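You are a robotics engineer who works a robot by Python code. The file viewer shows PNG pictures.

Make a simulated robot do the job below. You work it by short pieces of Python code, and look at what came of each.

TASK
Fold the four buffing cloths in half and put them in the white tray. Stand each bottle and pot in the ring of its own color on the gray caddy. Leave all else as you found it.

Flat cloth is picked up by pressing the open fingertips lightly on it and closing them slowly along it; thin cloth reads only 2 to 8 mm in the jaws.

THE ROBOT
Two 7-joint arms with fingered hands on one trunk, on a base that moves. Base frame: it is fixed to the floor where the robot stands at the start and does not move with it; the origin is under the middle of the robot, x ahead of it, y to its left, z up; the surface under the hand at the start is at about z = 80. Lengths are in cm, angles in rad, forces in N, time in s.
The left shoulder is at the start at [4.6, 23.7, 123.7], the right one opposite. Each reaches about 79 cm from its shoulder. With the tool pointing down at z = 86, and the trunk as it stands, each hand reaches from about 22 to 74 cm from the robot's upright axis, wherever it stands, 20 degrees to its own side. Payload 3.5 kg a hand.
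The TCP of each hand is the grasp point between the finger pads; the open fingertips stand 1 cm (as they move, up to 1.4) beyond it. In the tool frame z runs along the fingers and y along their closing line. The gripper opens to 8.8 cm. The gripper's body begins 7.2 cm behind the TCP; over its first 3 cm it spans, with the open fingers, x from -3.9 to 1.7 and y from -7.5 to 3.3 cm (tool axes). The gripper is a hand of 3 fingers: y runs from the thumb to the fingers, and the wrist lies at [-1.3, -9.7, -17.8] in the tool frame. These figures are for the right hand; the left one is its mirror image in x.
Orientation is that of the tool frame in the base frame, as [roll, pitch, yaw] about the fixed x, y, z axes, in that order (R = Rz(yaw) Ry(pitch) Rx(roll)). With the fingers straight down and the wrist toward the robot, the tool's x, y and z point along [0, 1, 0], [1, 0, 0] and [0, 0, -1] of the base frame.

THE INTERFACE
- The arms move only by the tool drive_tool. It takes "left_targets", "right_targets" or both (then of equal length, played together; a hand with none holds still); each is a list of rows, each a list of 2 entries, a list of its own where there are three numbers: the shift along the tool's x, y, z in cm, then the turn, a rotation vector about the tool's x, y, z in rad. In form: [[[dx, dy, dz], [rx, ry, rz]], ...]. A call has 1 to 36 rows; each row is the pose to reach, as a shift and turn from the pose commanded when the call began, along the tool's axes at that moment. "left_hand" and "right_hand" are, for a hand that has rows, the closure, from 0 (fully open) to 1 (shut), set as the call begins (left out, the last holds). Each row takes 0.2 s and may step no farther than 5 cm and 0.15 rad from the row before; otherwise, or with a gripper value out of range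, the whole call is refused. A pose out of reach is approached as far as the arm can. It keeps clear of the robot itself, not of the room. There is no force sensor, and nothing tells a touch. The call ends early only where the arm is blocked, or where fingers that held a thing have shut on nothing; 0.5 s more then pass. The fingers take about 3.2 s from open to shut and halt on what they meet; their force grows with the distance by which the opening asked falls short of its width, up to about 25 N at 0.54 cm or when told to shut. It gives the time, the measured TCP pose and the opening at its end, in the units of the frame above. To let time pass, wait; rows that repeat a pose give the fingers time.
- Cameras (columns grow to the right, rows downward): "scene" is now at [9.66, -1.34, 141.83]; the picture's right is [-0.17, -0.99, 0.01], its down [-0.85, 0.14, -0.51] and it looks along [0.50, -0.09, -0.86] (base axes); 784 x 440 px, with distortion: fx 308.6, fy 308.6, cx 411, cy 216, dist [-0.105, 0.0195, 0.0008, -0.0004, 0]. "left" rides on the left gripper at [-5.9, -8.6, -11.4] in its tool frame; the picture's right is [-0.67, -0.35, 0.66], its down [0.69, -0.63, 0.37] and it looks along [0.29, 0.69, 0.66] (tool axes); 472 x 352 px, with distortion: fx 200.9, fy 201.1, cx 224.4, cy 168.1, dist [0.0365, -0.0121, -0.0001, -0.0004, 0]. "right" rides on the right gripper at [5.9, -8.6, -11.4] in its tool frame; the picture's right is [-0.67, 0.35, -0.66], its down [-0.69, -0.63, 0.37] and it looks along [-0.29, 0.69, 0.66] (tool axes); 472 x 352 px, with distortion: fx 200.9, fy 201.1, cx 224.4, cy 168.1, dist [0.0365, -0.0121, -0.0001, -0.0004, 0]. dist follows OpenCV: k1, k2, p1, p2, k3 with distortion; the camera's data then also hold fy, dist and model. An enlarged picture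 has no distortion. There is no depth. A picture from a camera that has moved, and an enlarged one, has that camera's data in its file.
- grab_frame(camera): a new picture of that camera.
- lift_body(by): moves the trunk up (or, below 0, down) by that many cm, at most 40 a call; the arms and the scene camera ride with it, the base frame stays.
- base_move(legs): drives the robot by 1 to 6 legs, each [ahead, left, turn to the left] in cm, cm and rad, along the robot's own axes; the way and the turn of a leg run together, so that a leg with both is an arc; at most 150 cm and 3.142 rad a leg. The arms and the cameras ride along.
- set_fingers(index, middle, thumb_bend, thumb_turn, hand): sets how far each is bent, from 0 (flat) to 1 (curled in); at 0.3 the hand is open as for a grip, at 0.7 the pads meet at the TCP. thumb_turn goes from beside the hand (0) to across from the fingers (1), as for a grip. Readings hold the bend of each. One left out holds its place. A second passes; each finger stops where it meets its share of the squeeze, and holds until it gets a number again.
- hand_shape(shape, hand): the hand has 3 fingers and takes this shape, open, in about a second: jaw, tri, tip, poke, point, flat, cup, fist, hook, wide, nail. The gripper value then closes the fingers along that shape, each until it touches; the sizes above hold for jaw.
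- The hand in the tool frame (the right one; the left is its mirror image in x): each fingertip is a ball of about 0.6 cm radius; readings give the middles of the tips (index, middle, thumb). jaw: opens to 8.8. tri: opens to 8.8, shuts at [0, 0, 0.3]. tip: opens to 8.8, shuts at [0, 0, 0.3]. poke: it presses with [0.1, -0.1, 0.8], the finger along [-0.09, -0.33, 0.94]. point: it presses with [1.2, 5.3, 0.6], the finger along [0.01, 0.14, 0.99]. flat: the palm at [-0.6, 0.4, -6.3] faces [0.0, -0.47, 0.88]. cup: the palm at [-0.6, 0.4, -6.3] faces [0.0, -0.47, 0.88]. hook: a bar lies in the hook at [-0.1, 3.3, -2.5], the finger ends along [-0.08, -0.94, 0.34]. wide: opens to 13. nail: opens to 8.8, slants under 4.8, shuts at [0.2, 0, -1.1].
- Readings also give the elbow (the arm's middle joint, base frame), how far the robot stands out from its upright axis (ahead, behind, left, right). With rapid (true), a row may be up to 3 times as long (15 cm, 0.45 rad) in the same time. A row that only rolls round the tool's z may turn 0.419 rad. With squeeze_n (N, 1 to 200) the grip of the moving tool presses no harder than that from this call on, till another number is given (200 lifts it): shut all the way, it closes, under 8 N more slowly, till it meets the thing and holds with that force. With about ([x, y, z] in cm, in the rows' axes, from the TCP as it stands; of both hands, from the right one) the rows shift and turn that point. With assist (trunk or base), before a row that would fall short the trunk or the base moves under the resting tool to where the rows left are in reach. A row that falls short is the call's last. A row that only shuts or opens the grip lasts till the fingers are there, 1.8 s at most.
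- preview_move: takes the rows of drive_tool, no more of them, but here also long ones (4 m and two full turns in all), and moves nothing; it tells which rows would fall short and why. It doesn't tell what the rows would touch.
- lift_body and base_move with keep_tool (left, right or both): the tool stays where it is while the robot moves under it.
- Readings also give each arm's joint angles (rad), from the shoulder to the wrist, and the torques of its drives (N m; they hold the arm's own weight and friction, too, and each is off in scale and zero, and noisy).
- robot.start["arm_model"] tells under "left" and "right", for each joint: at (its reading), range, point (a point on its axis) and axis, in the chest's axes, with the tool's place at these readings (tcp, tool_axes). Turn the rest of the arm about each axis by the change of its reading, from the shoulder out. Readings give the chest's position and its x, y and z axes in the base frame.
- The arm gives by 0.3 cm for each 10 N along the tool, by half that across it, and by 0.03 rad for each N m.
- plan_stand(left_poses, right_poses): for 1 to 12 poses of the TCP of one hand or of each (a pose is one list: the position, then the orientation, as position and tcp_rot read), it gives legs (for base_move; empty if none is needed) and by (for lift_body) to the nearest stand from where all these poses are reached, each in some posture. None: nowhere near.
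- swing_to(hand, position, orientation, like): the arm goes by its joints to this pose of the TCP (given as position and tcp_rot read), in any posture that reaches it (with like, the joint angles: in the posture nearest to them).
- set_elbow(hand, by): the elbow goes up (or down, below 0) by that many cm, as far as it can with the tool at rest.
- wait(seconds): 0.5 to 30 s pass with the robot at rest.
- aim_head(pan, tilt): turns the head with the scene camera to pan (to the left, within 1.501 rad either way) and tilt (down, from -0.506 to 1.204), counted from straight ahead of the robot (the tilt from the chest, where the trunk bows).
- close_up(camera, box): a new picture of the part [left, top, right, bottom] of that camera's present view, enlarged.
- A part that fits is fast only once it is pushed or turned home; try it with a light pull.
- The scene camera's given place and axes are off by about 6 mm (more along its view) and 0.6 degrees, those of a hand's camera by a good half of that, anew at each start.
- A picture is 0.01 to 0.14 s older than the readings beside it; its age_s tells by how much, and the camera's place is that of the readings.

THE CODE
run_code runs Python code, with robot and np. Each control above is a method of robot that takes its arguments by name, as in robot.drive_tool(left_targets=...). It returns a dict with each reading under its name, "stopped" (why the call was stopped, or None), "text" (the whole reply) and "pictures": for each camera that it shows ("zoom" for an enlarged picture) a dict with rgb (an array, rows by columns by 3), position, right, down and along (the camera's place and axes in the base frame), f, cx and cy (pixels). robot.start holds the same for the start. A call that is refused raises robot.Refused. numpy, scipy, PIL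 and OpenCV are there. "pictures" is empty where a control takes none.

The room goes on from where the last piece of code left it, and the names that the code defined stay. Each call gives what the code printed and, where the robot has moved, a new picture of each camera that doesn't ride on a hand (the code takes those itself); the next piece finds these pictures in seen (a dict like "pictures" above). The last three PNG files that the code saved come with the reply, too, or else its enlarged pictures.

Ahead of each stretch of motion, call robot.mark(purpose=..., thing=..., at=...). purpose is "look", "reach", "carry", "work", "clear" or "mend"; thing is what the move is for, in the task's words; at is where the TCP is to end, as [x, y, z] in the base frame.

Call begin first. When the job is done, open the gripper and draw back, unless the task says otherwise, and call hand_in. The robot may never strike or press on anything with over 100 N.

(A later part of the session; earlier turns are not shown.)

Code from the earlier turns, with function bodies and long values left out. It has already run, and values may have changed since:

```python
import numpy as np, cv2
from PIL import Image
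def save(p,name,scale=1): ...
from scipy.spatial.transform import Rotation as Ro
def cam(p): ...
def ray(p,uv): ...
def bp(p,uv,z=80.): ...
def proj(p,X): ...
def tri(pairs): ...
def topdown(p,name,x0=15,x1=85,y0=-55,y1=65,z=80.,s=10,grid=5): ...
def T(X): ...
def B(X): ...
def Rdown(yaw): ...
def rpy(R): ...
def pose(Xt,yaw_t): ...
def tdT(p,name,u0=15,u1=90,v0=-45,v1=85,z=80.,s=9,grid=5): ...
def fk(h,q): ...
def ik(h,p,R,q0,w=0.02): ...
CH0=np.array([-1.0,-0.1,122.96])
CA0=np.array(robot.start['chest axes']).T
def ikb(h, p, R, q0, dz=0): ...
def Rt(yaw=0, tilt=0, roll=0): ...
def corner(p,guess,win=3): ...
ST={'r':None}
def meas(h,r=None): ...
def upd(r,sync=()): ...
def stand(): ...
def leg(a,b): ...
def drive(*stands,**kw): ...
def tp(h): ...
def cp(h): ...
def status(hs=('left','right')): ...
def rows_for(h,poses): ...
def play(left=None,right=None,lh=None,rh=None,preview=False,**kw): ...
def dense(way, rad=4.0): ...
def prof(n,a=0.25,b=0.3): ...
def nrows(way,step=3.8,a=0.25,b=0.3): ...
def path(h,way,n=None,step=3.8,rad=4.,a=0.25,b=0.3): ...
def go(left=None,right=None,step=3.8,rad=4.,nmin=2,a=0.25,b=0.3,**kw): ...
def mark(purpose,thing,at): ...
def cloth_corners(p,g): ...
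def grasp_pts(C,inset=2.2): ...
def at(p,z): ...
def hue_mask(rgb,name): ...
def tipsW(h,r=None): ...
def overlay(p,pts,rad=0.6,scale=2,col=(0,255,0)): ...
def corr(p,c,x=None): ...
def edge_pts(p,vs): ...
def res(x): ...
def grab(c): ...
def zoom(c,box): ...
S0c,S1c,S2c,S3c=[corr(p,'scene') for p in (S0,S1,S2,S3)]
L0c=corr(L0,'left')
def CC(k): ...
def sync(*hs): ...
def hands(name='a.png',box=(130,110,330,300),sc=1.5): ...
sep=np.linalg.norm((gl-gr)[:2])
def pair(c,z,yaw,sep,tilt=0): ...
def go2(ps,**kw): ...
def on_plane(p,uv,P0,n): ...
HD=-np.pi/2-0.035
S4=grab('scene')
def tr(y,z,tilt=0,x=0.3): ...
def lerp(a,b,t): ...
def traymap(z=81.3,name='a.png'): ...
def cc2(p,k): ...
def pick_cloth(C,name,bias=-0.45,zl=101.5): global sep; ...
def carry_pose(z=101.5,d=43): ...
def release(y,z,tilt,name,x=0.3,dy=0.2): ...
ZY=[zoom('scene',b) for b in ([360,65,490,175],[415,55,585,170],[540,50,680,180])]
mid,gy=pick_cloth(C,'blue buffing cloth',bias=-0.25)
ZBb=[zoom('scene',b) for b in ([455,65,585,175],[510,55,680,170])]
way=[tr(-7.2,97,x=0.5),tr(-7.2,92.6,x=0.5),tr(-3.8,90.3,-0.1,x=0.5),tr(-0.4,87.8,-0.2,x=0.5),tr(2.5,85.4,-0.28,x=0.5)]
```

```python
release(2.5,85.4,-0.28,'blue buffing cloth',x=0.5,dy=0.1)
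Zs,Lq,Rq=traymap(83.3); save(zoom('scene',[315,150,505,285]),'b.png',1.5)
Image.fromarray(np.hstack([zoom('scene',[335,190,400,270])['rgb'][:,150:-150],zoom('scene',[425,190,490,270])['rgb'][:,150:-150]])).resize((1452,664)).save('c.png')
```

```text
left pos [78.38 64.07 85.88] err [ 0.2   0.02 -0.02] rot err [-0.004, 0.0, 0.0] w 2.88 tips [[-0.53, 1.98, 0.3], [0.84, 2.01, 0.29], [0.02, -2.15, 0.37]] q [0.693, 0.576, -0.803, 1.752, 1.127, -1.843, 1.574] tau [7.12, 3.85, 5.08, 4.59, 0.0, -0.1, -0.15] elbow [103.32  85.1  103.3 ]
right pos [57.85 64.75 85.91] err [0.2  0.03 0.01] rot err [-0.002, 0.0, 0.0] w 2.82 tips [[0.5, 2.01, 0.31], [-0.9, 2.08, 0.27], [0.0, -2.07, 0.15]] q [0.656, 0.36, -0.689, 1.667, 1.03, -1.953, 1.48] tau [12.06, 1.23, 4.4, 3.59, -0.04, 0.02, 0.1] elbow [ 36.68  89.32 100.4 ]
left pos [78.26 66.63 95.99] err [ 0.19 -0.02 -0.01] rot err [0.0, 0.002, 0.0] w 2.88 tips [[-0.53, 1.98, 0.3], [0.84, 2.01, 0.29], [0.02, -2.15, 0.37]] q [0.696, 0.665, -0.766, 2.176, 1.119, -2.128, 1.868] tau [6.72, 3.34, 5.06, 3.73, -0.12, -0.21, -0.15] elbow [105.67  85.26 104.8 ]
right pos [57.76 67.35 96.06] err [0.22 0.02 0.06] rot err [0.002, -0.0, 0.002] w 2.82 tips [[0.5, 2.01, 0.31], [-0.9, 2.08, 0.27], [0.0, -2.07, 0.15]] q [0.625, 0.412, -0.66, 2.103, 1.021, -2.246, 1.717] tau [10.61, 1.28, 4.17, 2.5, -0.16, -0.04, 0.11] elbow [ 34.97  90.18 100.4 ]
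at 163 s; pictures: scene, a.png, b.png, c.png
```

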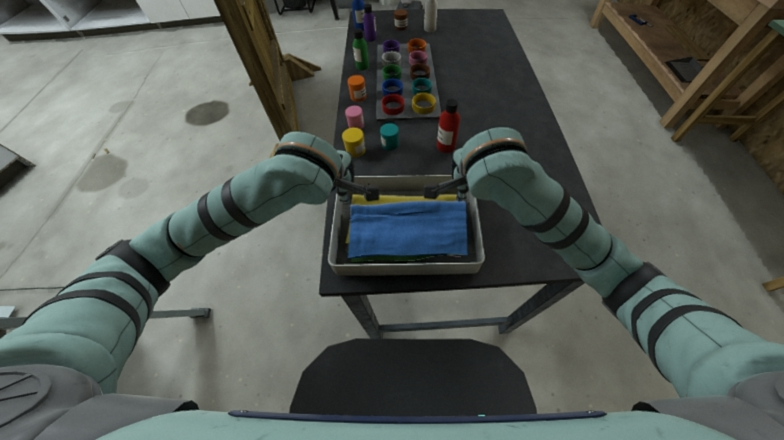

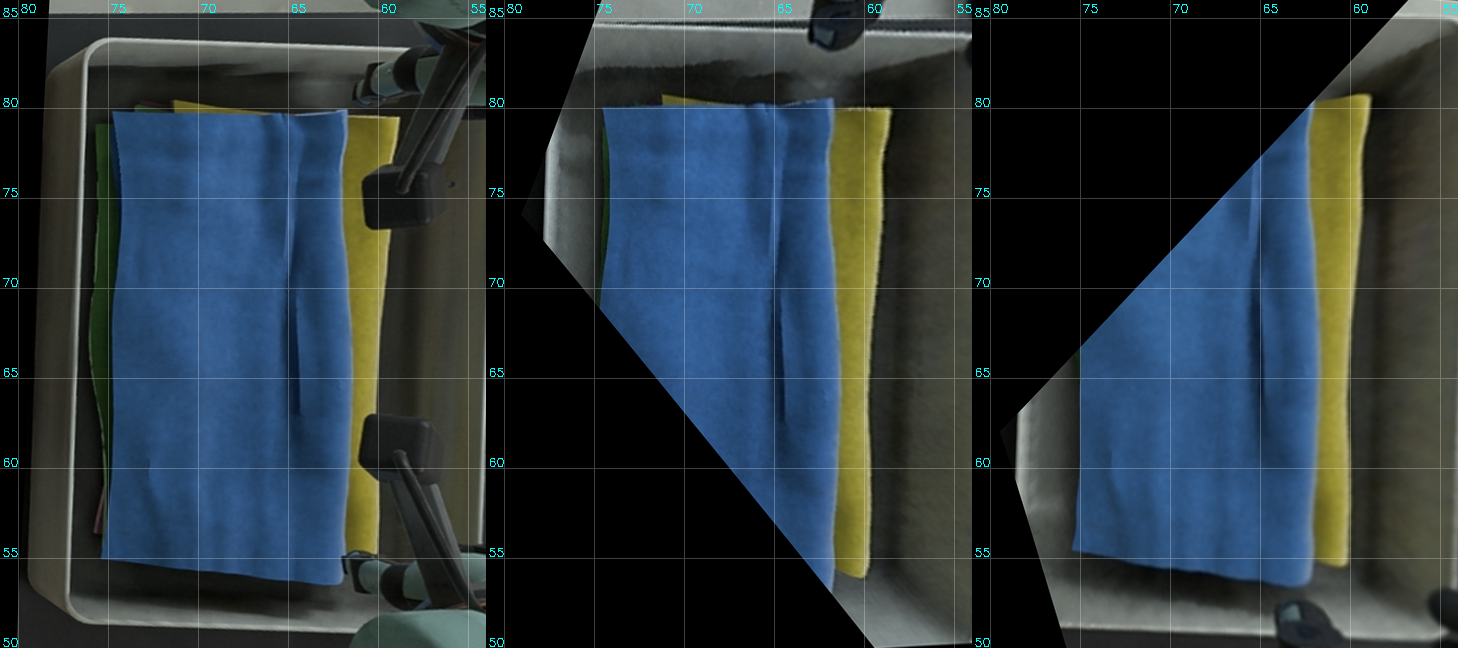

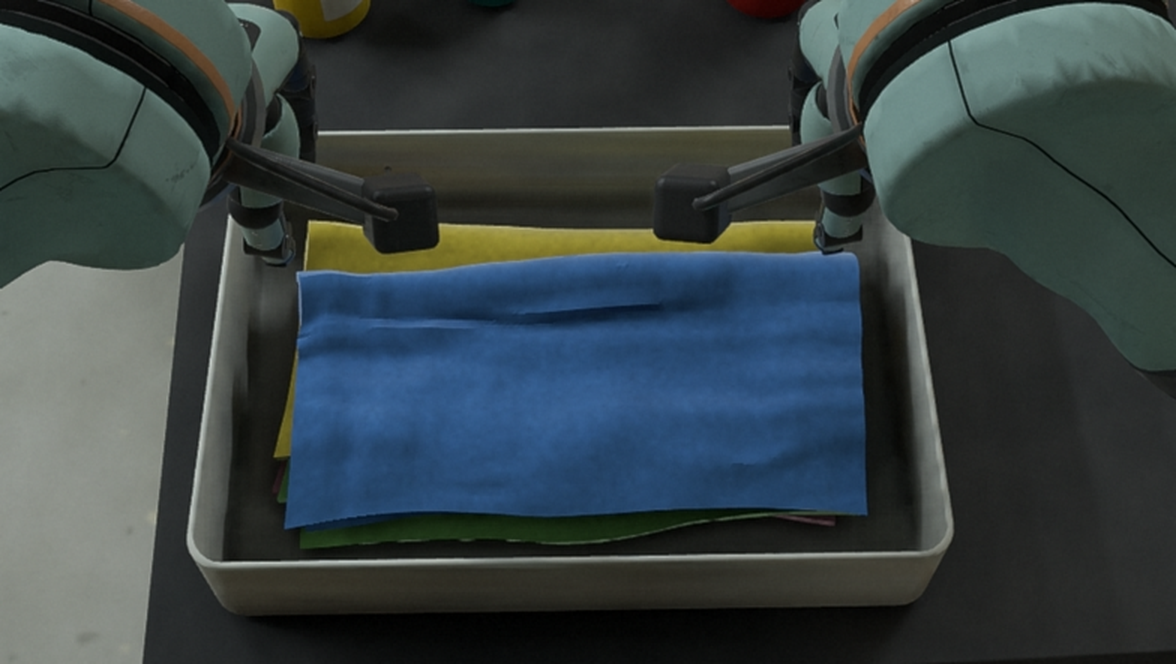

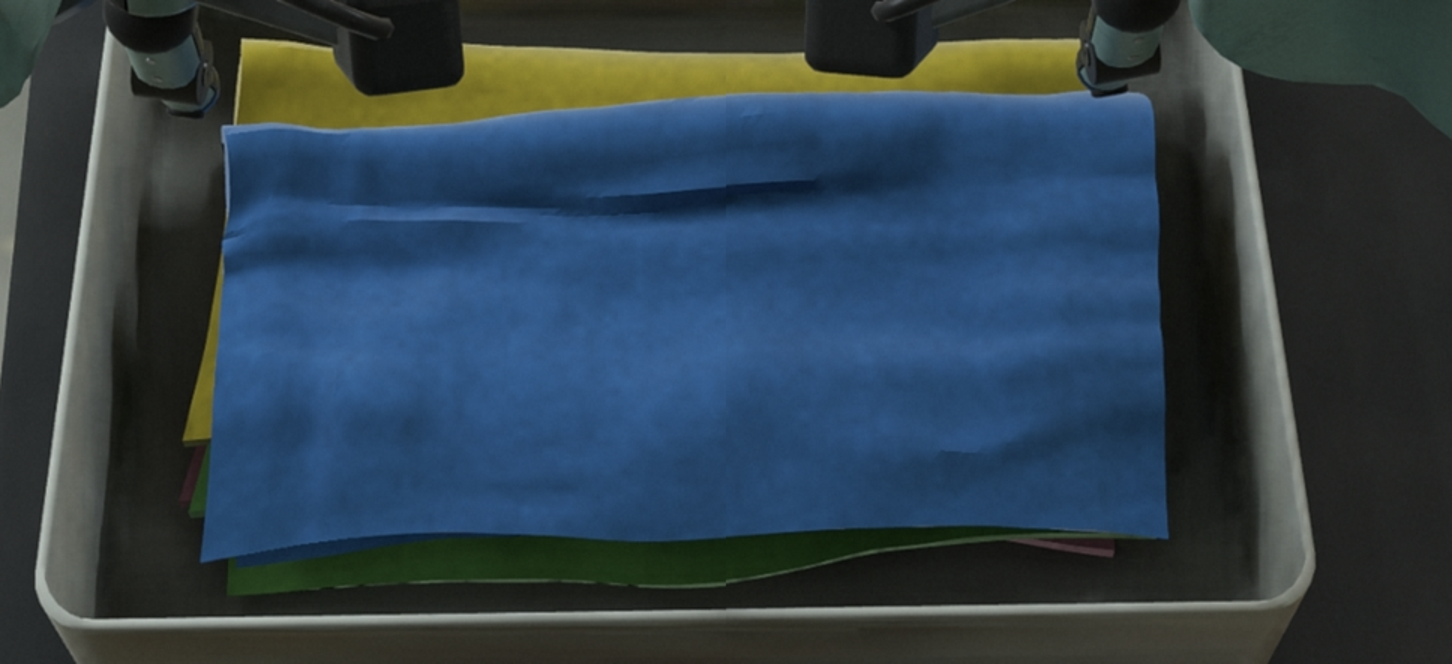

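```python
ZE=[zoom('scene',b) for b in ([330,75,480,165],[335,0,465,90])]
Image.fromarray(np.vstack([z['rgb'] for z in ZE])).resize((1176,1329),Image.LANCZOS).save('a.png')
Image.fromarray(np.vstack([z['rgb'] for z in ZY])).resize((1176,1993),Image.LANCZOS).save('b.png')
print([z['rgb'].shape for z in ZE+ZY+ZBb])
```

```text
[(443, 784, 3), (443, 784, 3), (443, 784, 3), (443, 784, 3), (443, 784, 3), (443, 784, 3), (443, 784, 3)]
at 163 s; pictures: a.png, b.png
```

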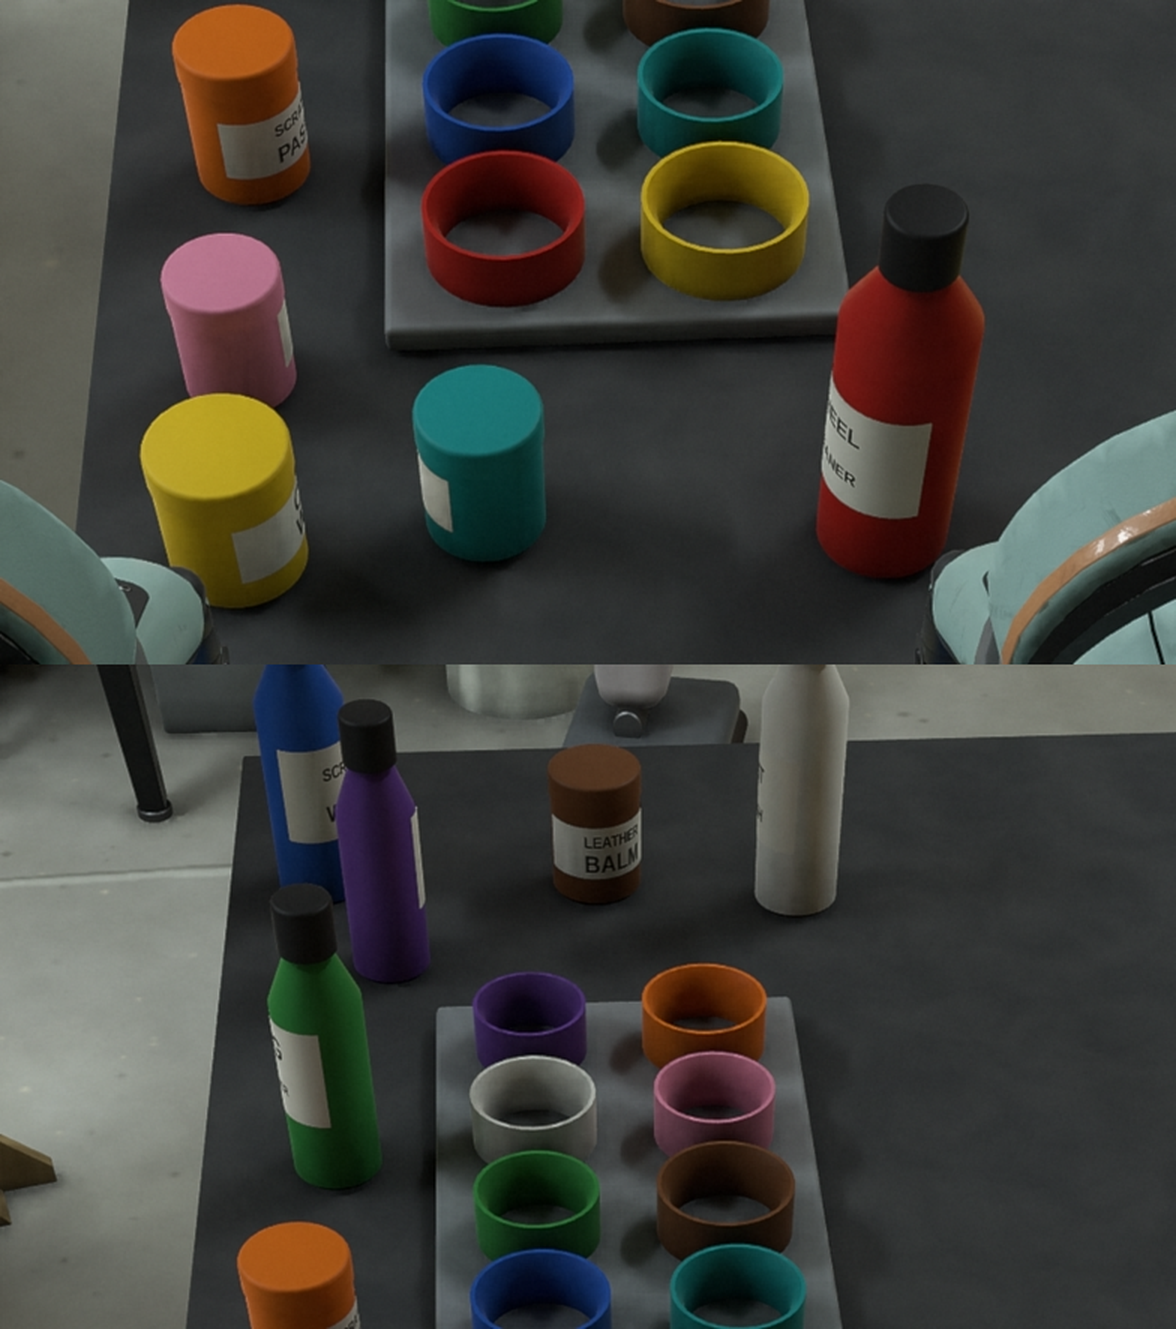

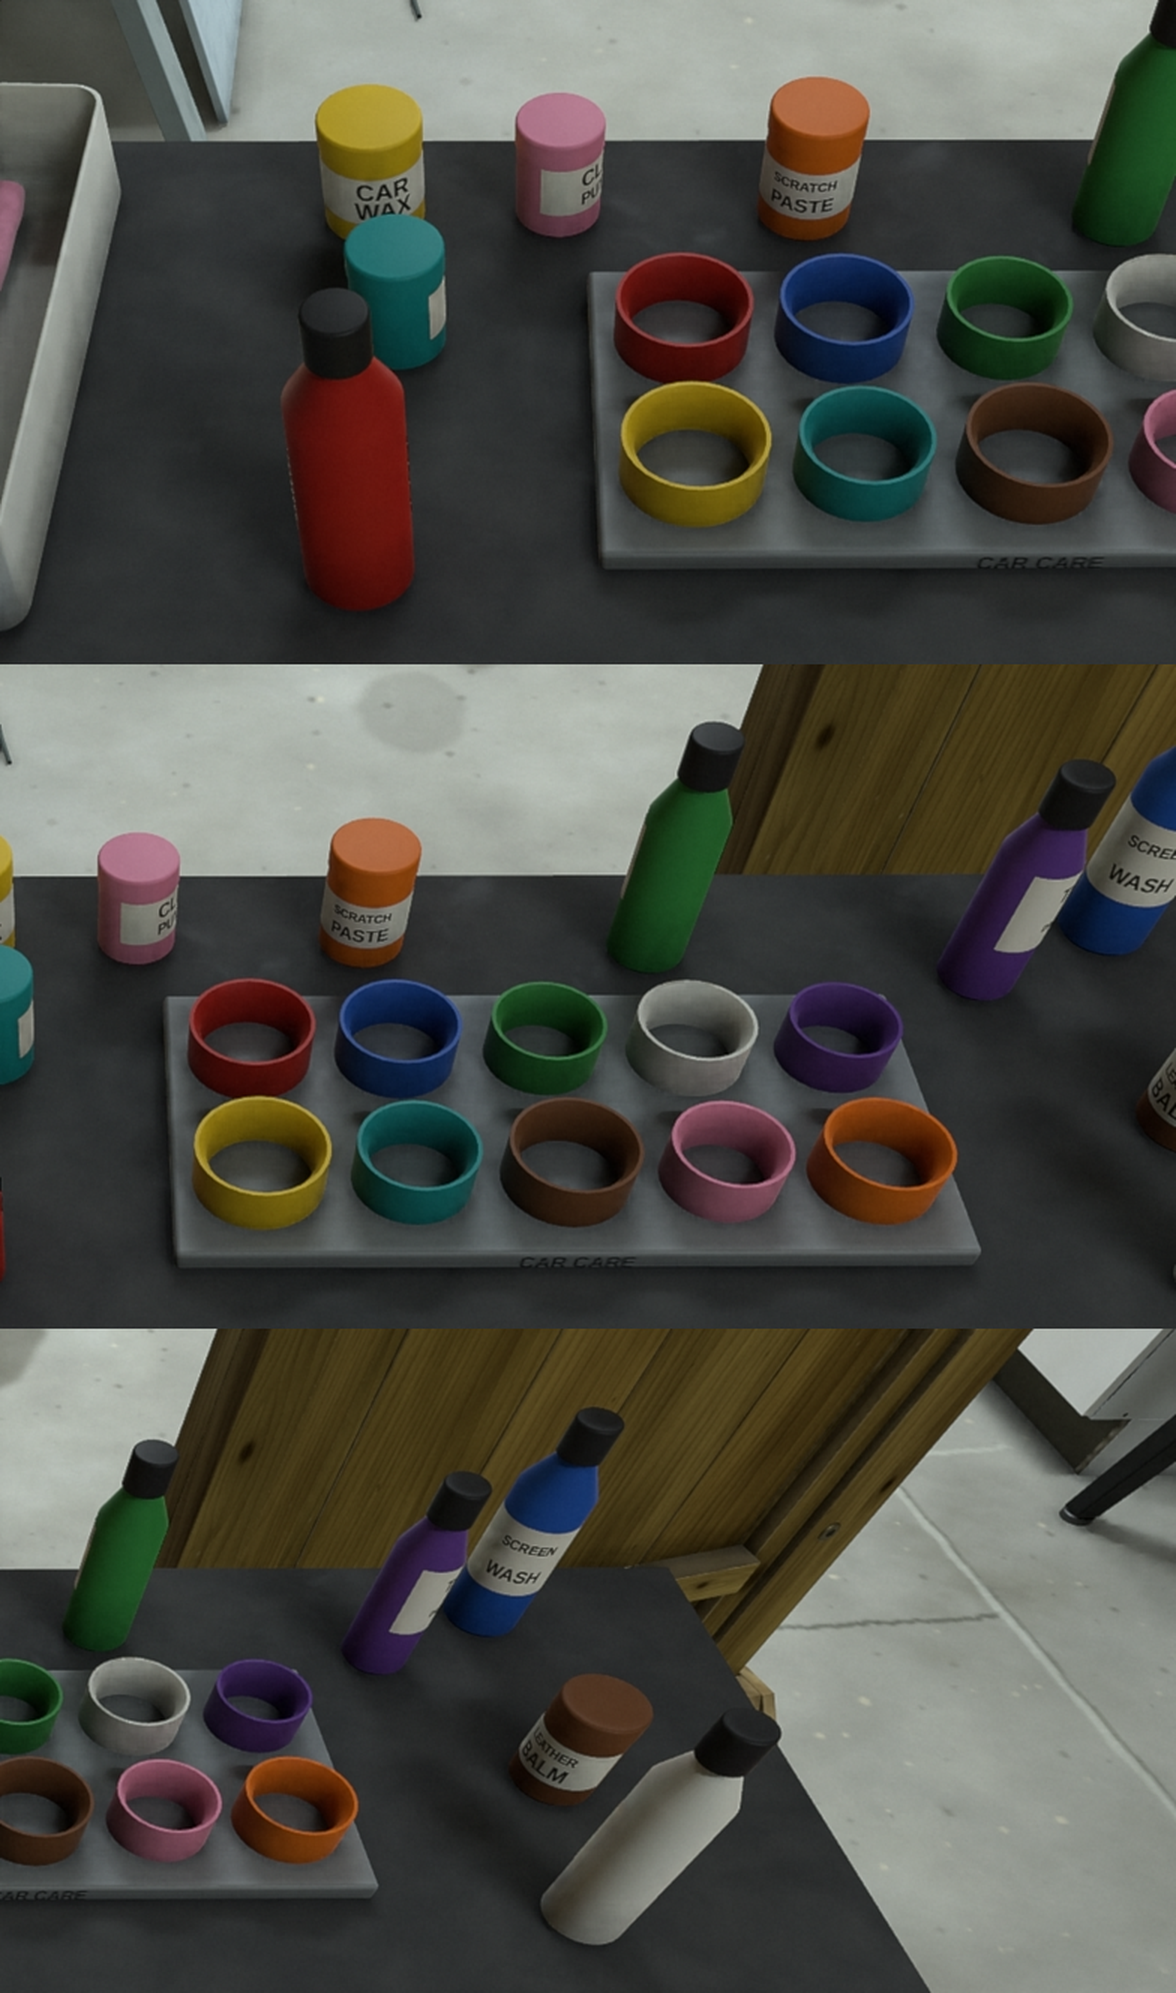

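```python
def px(u,v,k=0): return [(u+0.5)/1.5-0.5,(v-664.5*k+0.5)/1.5-0.5]
E0,E1=ZE; Y0,Y1,Y2=ZY
ob={'orange':[(E0,px(234,42)),(Y0,px(818,106))],'pink':[(E0,px(221,271)),(Y0,px(560,120))],'yellow':[(E0,px(216,446)),(Y0,px(369,116))],'teal':[(E0,px(478,410)),(Y0,px(395,246))],'red':[(E0,px(927,210)),(Y0,px(335,311))],
'green':[(E1,px(302,900,1)),(Y1,px(717,738,1))],'purple':[(E1,px(366,714,1)),(Y2,px(467,1487,2))],'brown':[(E1,px(595,767,1)),(Y2,px(607,1704,2))],'blue':[(Y2,px(600,1423,2)),(S3c,[414.5,59.5])],'white':[(Y2,px(751,1728,2)),(S3c,[403,123])]}
rg={'red':[(E0,px(503,201)),(Y0,px(684,296))],'yellow':[(E0,px(725,196)),(Y0,px(695,434))],'blue':[(E0,px(498,82)),(Y0,px(846,297))],'teal':[(E0,px(710,76)),(Y0,px(866,435))],'green':[(E1,px(537,1187,1)),(Y0,px(1008,297))],'brown':[(E1,px(725,1179,1)),(Y0,px(1035,434))],
'white':[(E1,px(533,1088,1)),(Y1,px(696,1019,1))],'pink':[(E1,px(714,1084,1)),(Y1,px(733,1145,1))],'purple':[(E1,px(529,1003,1)),(Y1,px(845,1019,1))],'orange':[(E1,px(704,996,1)),(Y1,px(888,1145,1))]}
OB={};RG={}
for k,v in ob.items(): X,e=tri(v); OB[k]=T(X); print('top',k,OB[k],np.round(e,2))
for k,v in rg.items(): X,e=tri(v); RG[k]=T(X); print('ring',k,RG[k],np.round(e,2))
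def size(p,X,w): return w/1.5*np.dot(B(X)-p['position'],p['along'])/p['f']
for k,w in (('yellow',106),('pink',89),('orange',100),('teal',99),('red',70)): print(k,'dia',round(size(Y0,OB[k],w),2))
print('red body',size(Y0,OB['red']-[0,0,5],123))
for k,w in (('brown',93),('green',61),('purple',55)): print(k,'dia',round(size(E1,OB[k],w),2))
for k,z,w in (('green',89,95),('purple',89,84),('white',92,89),('blue',92,89)): print(k,'body',round(size(E1,at(OB[k],z),w),2))
for k,w in (('red',163),('yellow',168),('blue',150),('teal',145)): print(k,'ring',round(size(E0,RG[k],w),2))
for k,w in (('green',126),('brown',138),('white',126),('pink',121),('purple',113),('orange',124)): print(k,'ring',round(size(E1,RG[k],w),2))
print('plate corner',[T(tri(v)[0]) for v in ([(E0,px(388,332)),(Y0,px(589,273))],[(E1,px(790,998,1)),(Y1,px(980,1249,1))])])
print('table corner',T(tri([(E1,px(243,758,1)),(Y2,px(668,1568,2))])[0]))
```

```text
top orange [80.07 19.86 86.69] [0.04 0.04]
top pink [80.16 32.64 85.87] [0.02 0.02]
top yellow [79.89 42.2  86.22] [0.07 0.07]
top teal [70.52 40.64 86.  ] [0.06 0.06]
top red [55.39 42.04 95.21] [0.04 0.04]
top green [79.41  3.53 93.23] [0.04 0.04]
top purple [ 77.   -14.78  92.68] [0.02 0.02]
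top brown [ 65.42 -22.7   86.45] [0.03 0.03]
top blue [ 80.74 -23.17  94.07] [0.27 0.27]
top white [ 53.99 -20.45  94.89] [0.02 0.02]
ring red [69.38 26.86 84.07] [0.03 0.03]
ring yellow [60.4  26.83 83.93] [0.03 0.03]
ring blue [69.44 19.09 83.93] [0.06 0.06]
ring teal [60.44 19.05 83.84] [0.02 0.02]
ring green [69.41 11.31 84.02] [0. 0.]
ring brown [60.44 11.34 84.05] [0.11 0.11]
ring white [69.42  3.53 84.11] [0.05 0.05]
ring pink [60.47  3.37 83.95] [0.06 0.06]
ring purple [69.51 -4.33 83.95] [0.02 0.02]
ring orange [60.48 -4.35 83.96] [0.07 0.07]
yellow dia 5.28
pink dia 4.46
orange dia 4.97
teal dia 4.68
red dia 2.69
red body 5.024497765555929
brown dia 5.11
green dia 2.76
purple dia 2.76
green body 4.47
purple body 4.34
white body 4.64
blue body 4.67
red ring 6.57
yellow ring 6.8
blue ring 6.33
teal ring 6.14
green ring 5.96
brown ring 6.54
white ring 6.2
pink ring 5.98
purple ring 5.79
orange ring 6.37
plate corner [array([74.25, 31.16, 81.37]), array([55.63, -8.58, 81.55])]
table corner [ 86.64 -38.73  80.17]
at 163 s; pictures: none, as the robot has not moved
```

```python
SE=grab('scene'); Lq=grab('left'); Rq=grab('right')
Image.fromarray(np.hstack([Lq['rgb'],Rq['rgb']])).resize((1600,597),Image.LANCZOS).save('a.png')
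for n,uv in (('door foot a',[255,176]),('door foot b',[318,70]),('door foot c',[305,140]),('frame foot',[210,315]),('panel',[35,168]),('leg',[373,338]),('bar',[440,327])): print(n,T(bp(SE,uv,0)))
print(T(bp(S3c,[568,158],0)),T(bp(S3c,[478,147],0)))
for name,kw_ in (('left yellow',dict(left_poses=[pose([80,42.2,85],0),pose([60.4,26.8,86],0)])),('right purple',dict(right_poses=[pose([77,-14.8,91],0),pose([69.4,-4.3,93],0),pose([80.7,-23,93],0)]))):
    r=robot.plan_stand(**kw_); print(name,r['text'])
    s=stand().copy()
    for l in r['legs']:
        c,sn=np.cos(s[2]),np.sin(s[2]); s[:2]+=[c*l[0]-sn*l[1],sn*l[0]+c*l[1]]; s[2]+=l[2]
    print(s)
print(ST['r']['stands out'],ST['r']['chest position'],ST['r']['trunk travel left (down, up)'])
```

```text
door foot a [155.35 -16.92   0.  ]
door foot b [ 129.2  -121.19   -0.  ]
door foot c [128.47 -44.57   0.  ]
frame foot [160.88  65.2    0.  ]
panel [320.19 -36.29   0.  ]
leg [83.37 77.47  0.  ]
bar [53.41 74.24  0.  ]
[ 129.36 -121.2     0.  ] [137.22 -64.54   0.  ]
left yellow legs: [[67.5, -60.0, 0.0]]
by: -10.0
[ 4.71 46.62 -1.62]
right purple legs: [[82.5, 45.0, 0.0]]
by: -10.0
[108.76  26.01  -1.62]
[49.0, 26.0, 46.0, 39.0] [96.97, 87.76, 122.99] [-30.5, 15.0]
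at 163 s; pictures: scene, a.png
```

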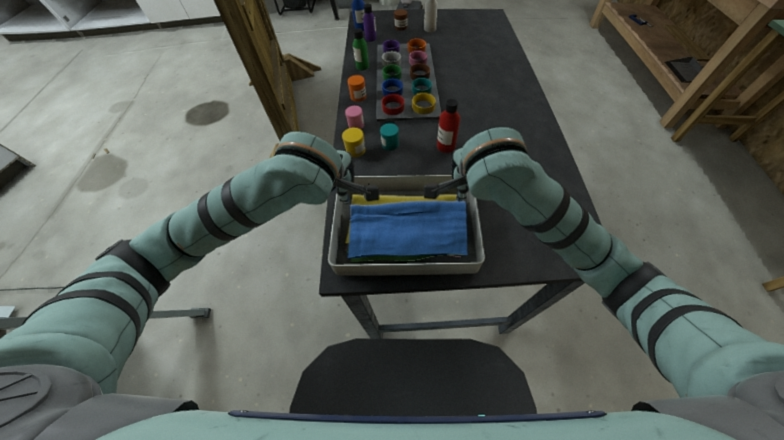

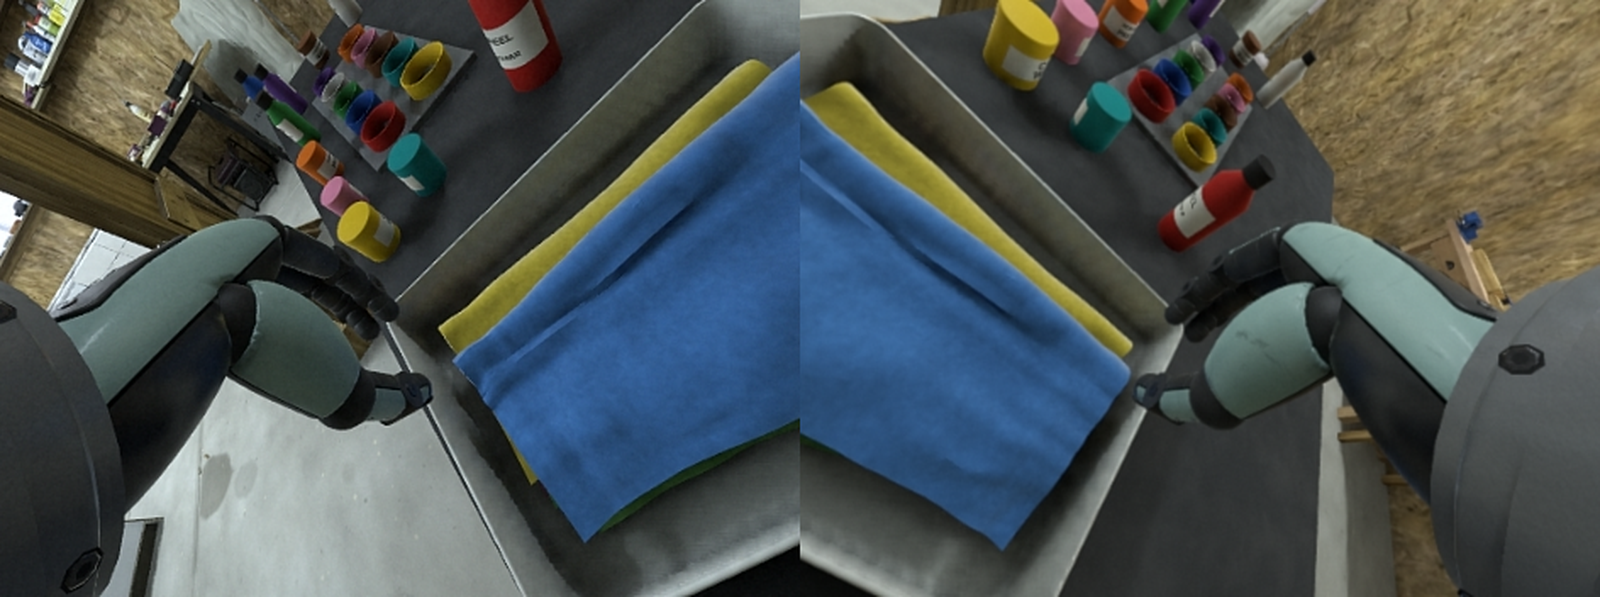

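```python
for uv in ([268,170],[330,137],[300,152],[335,65],[215,298]): print(uv,T(bp(S4,uv,0)))
kf=dict(u0=60,u1=220,v0=-130,v1=150,z=0.,s=4,grid=20)
tdT(S4,'a.png',**kf); tdT(SE,'b.png',**kf)
save(zoom('scene',[0,230,260,380]),'c.png')
```

```text
[268, 170] [154.49 -14.13   0.  ]
[330, 137] [119.69 -40.42   0.  ]
[300, 152] [137.11 -28.03   0.  ]
[335, 65] [ 126.53 -120.84    0.  ]
[215, 298] [163.94  64.28   0.  ]
at 163 s; pictures: a.png, b.png, c.png
```

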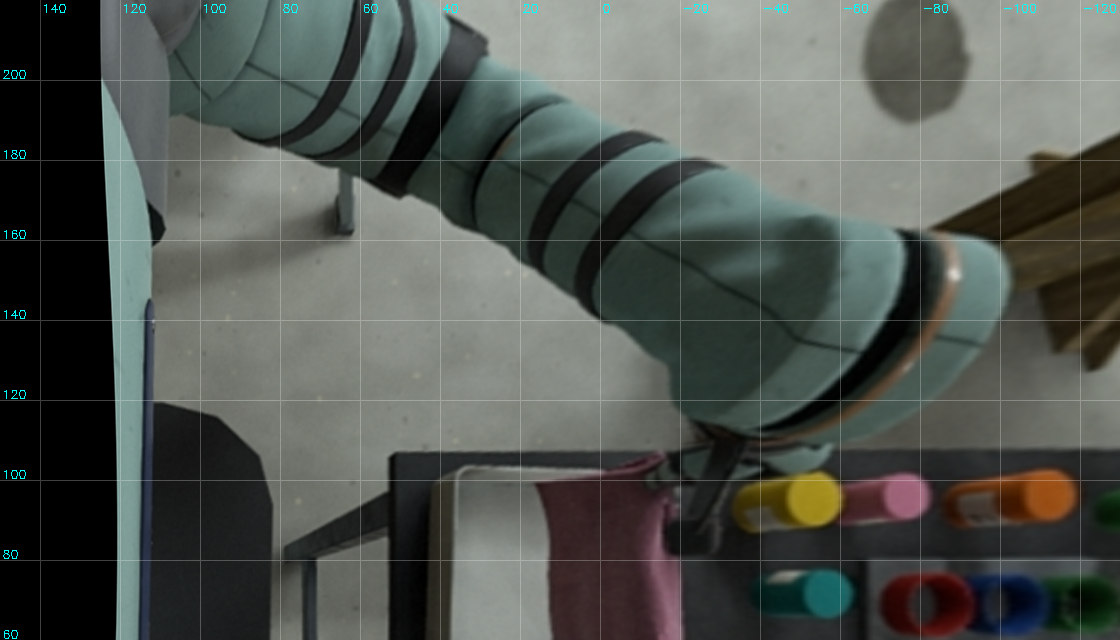

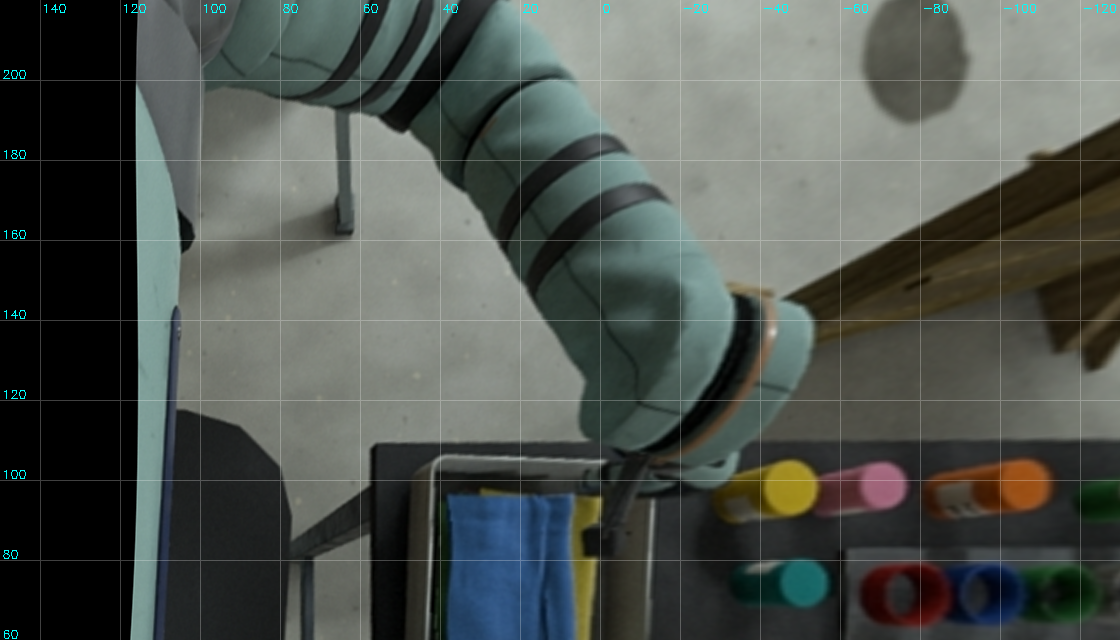

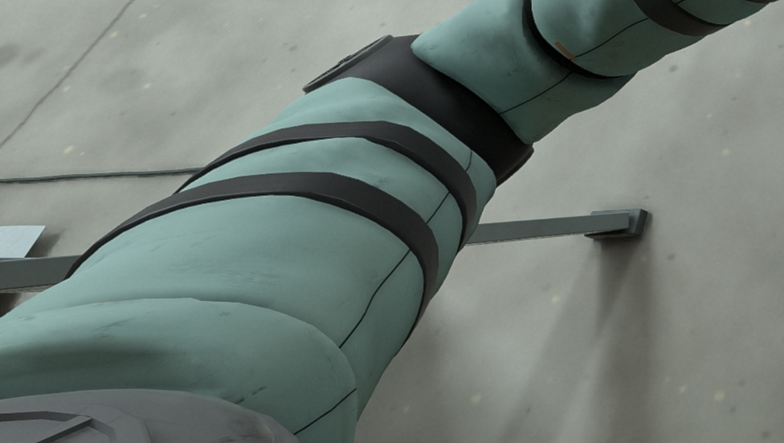

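```python
for a_,b_ in (([775,92],[157,66]),):
    X,e=tri([(S1c,a_),(L0c,b_)]); print('apex',T(X),e)
save(S1c,'t.png'); Image.fromarray(np.hstack([cv2.resize(S1c['rgb'][40:200,640:784],None,fx=4,fy=4,interpolation=cv2.INTER_CUBIC),cv2.resize(L0c['rgb'][0:160,120:264],None,fx=4,fy=4,interpolation=cv2.INTER_CUBIC)])).save('a.png')
DIA={'yellow':5.28,'pink':4.46,'orange':4.97,'teal':4.68,'brown':5.11,'red':5.05,'green':4.47,'purple':4.3,'white':4.7,'blue':4.8}
POTS=['yellow','pink','orange','teal','brown']
ZT0=80.2; ZPL=81.4
for k,v in zip(['red','blue','green','white','purple'],[26.85,19.07,11.29,3.47,-4.33]): RG[k]=np.array([69.43,v,84.0])
for k,v in zip(['yellow','teal','brown','pink','orange'],[26.85,19.07,11.29,3.47,-4.33]): RG[k]=np.array([60.45,v,84.0])
def to_body(s,p,R):
    Rb=Ro.from_euler('z',s[2]).as_matrix(); return Rb.T@(np.array(p)-[s[0],s[1],0]),Rb.T@R
def from_body(s,P):
    Rb=Ro.from_euler('z',s[2]).as_matrix(); return np.array(P)@Rb.T+[s[0],s[1],0]
SB=np.array([114,14,np.pi])
plan=[('right','yellow'),('right','teal'),('right','pink'),('left','orange'),('left','brown'),('right','red'),('left','green'),('left','purple'),('left','white'),('left','blue')]
for h,k in plan:
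    q0=ST['r'][h+'_joint angles']; zg=OB[k][2]-1.4
    for nm,P in (('pick',at(OB[k],zg)),('place',at(RG[k],zg+1.2)),('over',at(RG[k],zg+6))):
        out=[]
        for yaw in (-0.8,-0.4,0,0.4,0.8):
            q,e,er=ikb(h,*to_body(SB,P,Rt(np.pi+yaw)),q0); el=from_body(SB,CA0@fk(h,q)[2][3]+CH0)
            out.append('%4.1f:%s q4=%.2f q6=%.2f ez=%.0f'%(yaw,'ok' if e<0.1 and er<0.01 else 'NO',q[3],q[5],el[2]))
        print(h[0],k,nm,' | '.join(out))
```

```text
apex [179.69  81.01  82.75] [3.4148086526333232, 3.4148086526333117]
r yellow pick -0.8:ok q4=2.22 q6=-2.21 ez=97 | -0.4:ok q4=2.28 q6=-1.76 ez=102 |  0.0:ok q4=2.26 q6=-1.32 ez=106 |  0.4:ok q4=2.19 q6=-1.05 ez=106 |  0.8:ok q4=2.07 q6=-1.60 ez=97
r yellow place -0.8:ok q4=1.37 q6=-2.14 ez=101 | -0.4:ok q4=1.52 q6=-1.83 ez=102 |  0.0:ok q4=1.58 q6=-1.50 ez=102 |  0.4:ok q4=1.56 q6=-1.27 ez=103 |  0.8:ok q4=1.44 q6=-1.32 ez=101
r yellow over -0.8:ok q4=1.47 q6=-2.34 ez=102 | -0.4:ok q4=1.62 q6=-2.01 ez=102 |  0.0:ok q4=1.68 q6=-1.68 ez=103 |  0.4:ok q4=1.65 q6=-1.45 ez=103 |  0.8:ok q4=1.54 q6=-1.49 ez=102
r teal pick -0.8:ok q4=1.91 q6=-2.14 ez=98 | -0.4:ok q4=1.98 q6=-1.73 ez=101 |  0.0:ok q4=1.98 q6=-1.36 ez=103 |  0.4:ok q4=1.91 q6=-1.18 ez=102 |  0.8:ok q4=1.78 q6=-1.51 ez=98
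r teal place -0.8:ok q4=1.15 q6=-2.13 ez=103 | -0.4:ok q4=1.35 q6=-1.86 ez=103 |  0.0:ok q4=1.46 q6=-1.56 ez=103 |  0.4:ok q4=1.46 q6=-1.30 ez=103 |  0.8:ok q4=1.37 q6=-1.24 ez=102
r teal over -0.8:ok q4=1.27 q6=-2.33 ez=103 | -0.4:ok q4=1.46 q6=-2.04 ez=103 |  0.0:ok q4=1.56 q6=-1.73 ez=104 |  0.4:ok q4=1.56 q6=-1.47 ez=104 |  0.8:ok q4=1.47 q6=-1.41 ez=103
r pink pick -0.8:ok q4=2.15 q6=-2.44 ez=94 | -0.4:ok q4=2.24 q6=-2.09 ez=98 |  0.0:ok q4=2.28 q6=-1.65 ez=101 |  0.4:ok q4=2.26 q6=-1.26 ez=104 |  0.8:ok q4=2.17 q6=-1.16 ez=102
r pink place -0.8:NO q4=0.25 q6=-1.56 ez=114 | -0.4:ok q4=0.61 q6=-1.60 ez=110 |  0.0:ok q4=0.92 q6=-1.45 ez=107 |  0.4:ok q4=1.02 q6=-1.22 ez=106 |  0.8:ok q4=0.97 q6=-1.08 ez=106
r pink over -0.8:NO q4=0.24 q6=-1.67 ez=116 | -0.4:ok q4=0.81 q6=-1.82 ez=110 |  0.0:ok q4=1.06 q6=-1.63 ez=108 |  0.4:ok q4=1.15 q6=-1.39 ez=107 |  0.8:ok q4=1.11 q6=-1.25 ez=107
l orange pick -0.8:ok q4=1.93 q6=-1.43 ez=102 | -0.4:ok q4=1.92 q6=-1.78 ez=100 |  0.0:ok q4=1.83 q6=-2.16 ez=98 |  0.4:ok q4=1.69 q6=-2.49 ez=96 |  0.8:ok q4=1.50 q6=-2.65 ez=96
l orange place -0.8:ok q4=1.45 q6=-1.26 ez=103 | -0.4:ok q4=1.59 q6=-1.14 ez=106 |  0.0:ok q4=1.64 q6=-1.38 ez=106 |  0.4:ok q4=1.60 q6=-1.73 ez=105 |  0.8:ok q4=1.48 q6=-2.09 ez=103
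l orange over -0.8:ok q4=1.55 q6=-1.42 ez=104 | -0.4:ok q4=1.68 q6=-1.31 ez=106 |  0.0:ok q4=1.73 q6=-1.54 ez=107 |  0.4:ok q4=1.69 q6=-1.90 ez=106 |  0.8:ok q4=1.57 q6=-2.30 ez=104
l brown pick -0.8:ok q4=1.40 q6=-1.53 ez=101 | -0.4:ok q4=1.58 q6=-1.12 ez=104 |  0.0:ok q4=1.70 q6=-0.99 ez=109 |  0.4:ok q4=1.75 q6=-1.33 ez=108 |  0.8:ok q4=1.71 q6=-1.74 ez=106
l brown place -0.8:ok q4=1.35 q6=-1.14 ez=105 | -0.4:ok q4=1.44 q6=-1.25 ez=105 |  0.0:ok q4=1.42 q6=-1.54 ez=105 |  0.4:ok q4=1.30 q6=-1.86 ez=105 |  0.8:ok q4=1.08 q6=-2.12 ez=105
l brown over -0.8:ok q4=1.46 q6=-1.30 ez=106 | -0.4:ok q4=1.54 q6=-1.41 ez=107 |  0.0:ok q4=1.52 q6=-1.70 ez=106 |  0.4:ok q4=1.41 q6=-2.04 ez=106 |  0.8:ok q4=1.20 q6=-2.34 ez=106
r red pick -0.8:ok q4=1.42 q6=-2.05 ez=106 | -0.4:ok q4=1.52 q6=-1.73 ez=106 |  0.0:ok q4=1.51 q6=-1.49 ez=106 |  0.4:ok q4=1.41 q6=-1.46 ez=105 |  0.8:ok q4=1.22 q6=-1.66 ez=105
r red place -0.8:ok q4=1.90 q6=-2.72 ez=96 | -0.4:ok q4=2.04 q6=-2.53 ez=97 |  0.0:ok q4=2.10 q6=-2.10 ez=101 |  0.4:ok q4=2.09 q6=-1.78 ez=102 |  0.8:ok q4=2.00 q6=-1.75 ez=100
r red over -0.8:ok q4=1.95 q6=-2.83 ez=98 | -0.4:ok q4=2.08 q6=-2.76 ez=97 |  0.0:ok q4=2.15 q6=-2.34 ez=102 |  0.4:ok q4=2.14 q6=-1.99 ez=103 |  0.8:ok q4=2.05 q6=-1.95 ez=101
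l green pick -0.8:ok q4=2.31 q6=-1.43 ez=105 | -0.4:ok q4=2.37 q6=-1.73 ez=104 |  0.0:ok q4=2.35 q6=-2.23 ez=101 |  0.4:ok q4=2.26 q6=-2.69 ez=94 |  0.8:ok q4=2.13 q6=-2.81 ez=93
l green place -0.8:ok q4=1.89 q6=-1.48 ez=104 | -0.4:ok q4=1.94 q6=-1.70 ez=105 |  0.0:ok q4=1.91 q6=-2.08 ez=103 |  0.4:ok q4=1.80 q6=-2.53 ez=100 |  0.8:ok q4=1.62 q6=-2.74 ez=98
l green over -0.8:ok q4=1.95 q6=-1.66 ez=105 | -0.4:ok q4=2.00 q6=-1.87 ez=106 |  0.0:ok q4=1.97 q6=-2.28 ez=105 |  0.4:ok q4=1.85 q6=-2.75 ez=99 |  0.8:ok q4=1.68 q6=-2.83 ez=100
l purple pick -0.8:ok q4=2.11 q6=-1.71 ez=99 | -0.4:ok q4=2.24 q6=-1.22 ez=108 |  0.0:ok q4=2.33 q6=-1.40 ez=111 |  0.4:ok q4=2.35 q6=-1.90 ez=107 |  0.8:ok q4=2.29 q6=-2.55 ez=99
l purple place -0.8:ok q4=1.96 q6=-1.47 ez=103 | -0.4:ok q4=2.08 q6=-1.43 ez=106 |  0.0:ok q4=2.12 q6=-1.76 ez=106 |  0.4:ok q4=2.08 q6=-2.22 ez=103 |  0.8:ok q4=1.96 q6=-2.69 ez=96
l purple over -0.8:ok q4=2.03 q6=-1.68 ez=103 | -0.4:ok q4=2.14 q6=-1.63 ez=107 |  0.0:ok q4=2.18 q6=-1.94 ez=107 |  0.4:ok q4=2.14 q6=-2.42 ez=105 |  0.8:ok q4=2.02 q6=-2.83 ez=96
l white pick -0.8:ok q4=0.97 q6=-1.58 ez=108 | -0.4:ok q4=1.22 q6=-1.33 ez=108 |  0.0:ok q4=1.37 q6=-1.27 ez=110 |  0.4:ok q4=1.40 q6=-1.48 ez=110 |  0.8:ok q4=1.33 q6=-1.80 ez=110
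l white place -0.8:ok q4=1.99 q6=-1.53 ez=104 | -0.4:ok q4=2.07 q6=-1.66 ez=106 |  0.0:ok q4=2.08 q6=-2.03 ez=105 |  0.4:ok q4=2.00 q6=-2.56 ez=100 |  0.8:ok q4=1.85 q6=-2.78 ez=97
l white over -0.8:ok q4=2.04 q6=-1.72 ez=105 | -0.4:ok q4=2.13 q6=-1.84 ez=107 |  0.0:ok q4=2.13 q6=-2.21 ez=106 |  0.4:ok q4=2.04 q6=-2.82 ez=98 |  0.8:ok q4=1.90 q6=-2.83 ez=98
l blue pick -0.8:ok q4=2.08 q6=-2.14 ez=97 | -0.4:ok q4=2.22 q6=-1.72 ez=99 |  0.0:ok q4=2.32 q6=-1.49 ez=104 |  0.4:ok q4=2.39 q6=-1.69 ez=107 |  0.8:ok q4=2.39 q6=-2.17 ez=106
l blue place -0.8:ok q4=1.75 q6=-1.52 ez=105 | -0.4:ok q4=1.78 q6=-1.77 ez=105 |  0.0:ok q4=1.71 q6=-2.14 ez=104 |  0.4:ok q4=1.57 q6=-2.53 ez=102 |  0.8:ok q4=1.35 q6=-2.71 ez=102
l blue over -0.8:ok q4=1.81 q6=-1.68 ez=107 | -0.4:ok q4=1.83 q6=-1.93 ez=107 |  0.0:ok q4=1.77 q6=-2.33 ez=106 |  0.4:ok q4=1.63 q6=-2.83 ez=106 |  0.8:NO q4=1.44 q6=-2.83 ez=103
at 163 s; pictures: t.png, a.png
```

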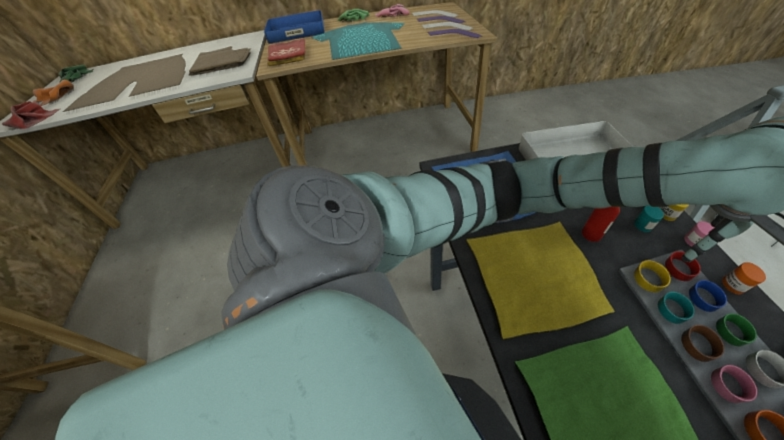

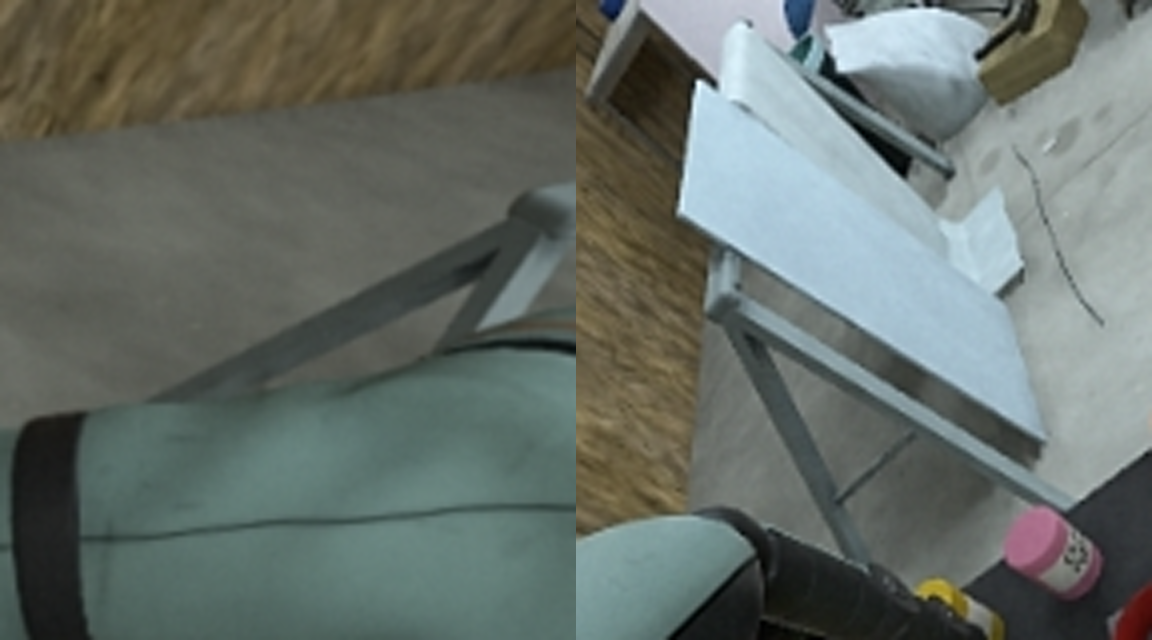

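```python
def leg(a,b):
    d=np.array(b[:2])-np.array(a[:2]); c,s=np.cos(a[2]),np.sin(a[2]); d=np.array([c*d[0]+s*d[1],-s*d[0]+c*d[1]]); t=(b[2]-a[2]+np.pi)%(2*np.pi)-np.pi
    if abs(t)>1e-4:
        V=np.array([[np.sin(t)/t,-(1-np.cos(t))/t],[(1-np.cos(t))/t,np.sin(t)/t]]); d=np.linalg.solve(V,d)
    return [float(d[0]),float(d[1]),float(t)]
print(T(tri([(S1c,[768.7,91]),(L0c,[155.5,78])])[0]))
mark('reach','yellow pot',at(OB['yellow'],85))
drive([85,110,-np.pi/2],[116.5,78.5,-np.pi],[114,16,-np.pi]); status(); print(ST['r']['stands out'])
```

```text
[192.26  91.99  76.4 ]
legs [[0.35, 16.77, 0.05], [0.0, 49.48, -1.57], [2.5, 62.5, 0.0]] stand [115.32  15.88   3.14] took 8.5
left pos [72.01  3.71 96.  ] err [0. 0. 0.] rot err [0.0, 0.0, 0.0] w 2.88 tips [[-0.53, 1.98, 0.3], [0.84, 2.01, 0.29], [0.02, -2.15, 0.37]] q [0.696, 0.665, -0.766, 2.176, 1.121, -2.128, 1.868] tau [6.06, 4.42, 5.24, 4.19, -0.21, -0.1, -0.15] elbow [ 92.3  -22.58 104.8 ]
right pos [71.43 24.22 96.03] err [0. 0. 0.] rot err [0.0, 0.0, 0.0] w 2.82 tips [[0.5, 2.01, 0.31], [-0.9, 2.08, 0.27], [0.0, -2.07, 0.15]] q [0.625, 0.412, -0.658, 2.101, 1.021, -2.246, 1.717] tau [10.92, 1.02, 3.78, 2.82, -0.26, -0.01, 0.1] elbow [ 92.83  48.19 100.4 ]
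[49.0, 25.0, 46.0, 39.0]
at 171 s; pictures: scene
```

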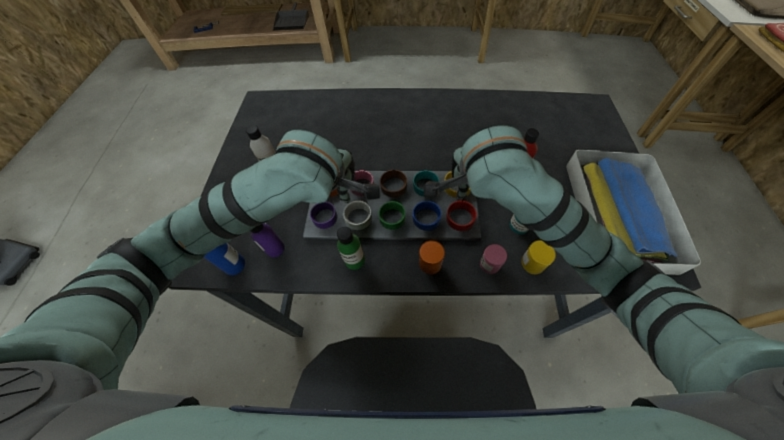

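```python
RO={'red':6.57,'yellow':6.8,'blue':6.33,'teal':6.14,'green':5.96,'brown':6.54,'white':6.2,'pink':5.98,'purple':5.79,'orange':6.4}
def circ(c,r,n=48):
    a=np.linspace(0,2*np.pi,n,endpoint=False); return np.array(c)+np.c_[r*np.cos(a),r*np.sin(a),0*a]
def draw(p,cs,scale=1.5,col=(255,255,255)):
    im=cv2.resize(p['rgb'],None,fx=scale,fy=scale,interpolation=cv2.INTER_CUBIC)
    im=np.clip(255*(im/255.)**0.75,0,255).astype(np.uint8)
    for c,r in cs:
        for uv in (proj(p,B(circ(c,r)))+0.5)*scale-0.5:
            if uv[0]>0: cv2.circle(im,(int(round(uv[0]*4)),int(round(uv[1]*4))),4,col,-1,cv2.LINE_AA,2)
    return im
def allc(): return [(RG[k],RO[k]/2) for k in RG]+[(OB[k]-[0,0,0.15],DIA[k]/2 if k in POTS else 1.37) for k in OB]
K1=zoom('scene',[295,160,495,280]); K2=zoom('scene',[410,180,570,285]); KL=grab('left'); KR=grab('right')
Image.fromarray(np.vstack([draw(K1,allc()),draw(K2,allc())])).save('a.png')
Image.fromarray(np.hstack([draw(KL,allc(),2),draw(KR,allc(),2)])).save('b.png')
save(zoom('scene',[555,140,715,285]),'c.png',1.5)
```

```text
at 171 s; pictures: a.png, b.png, c.png
```

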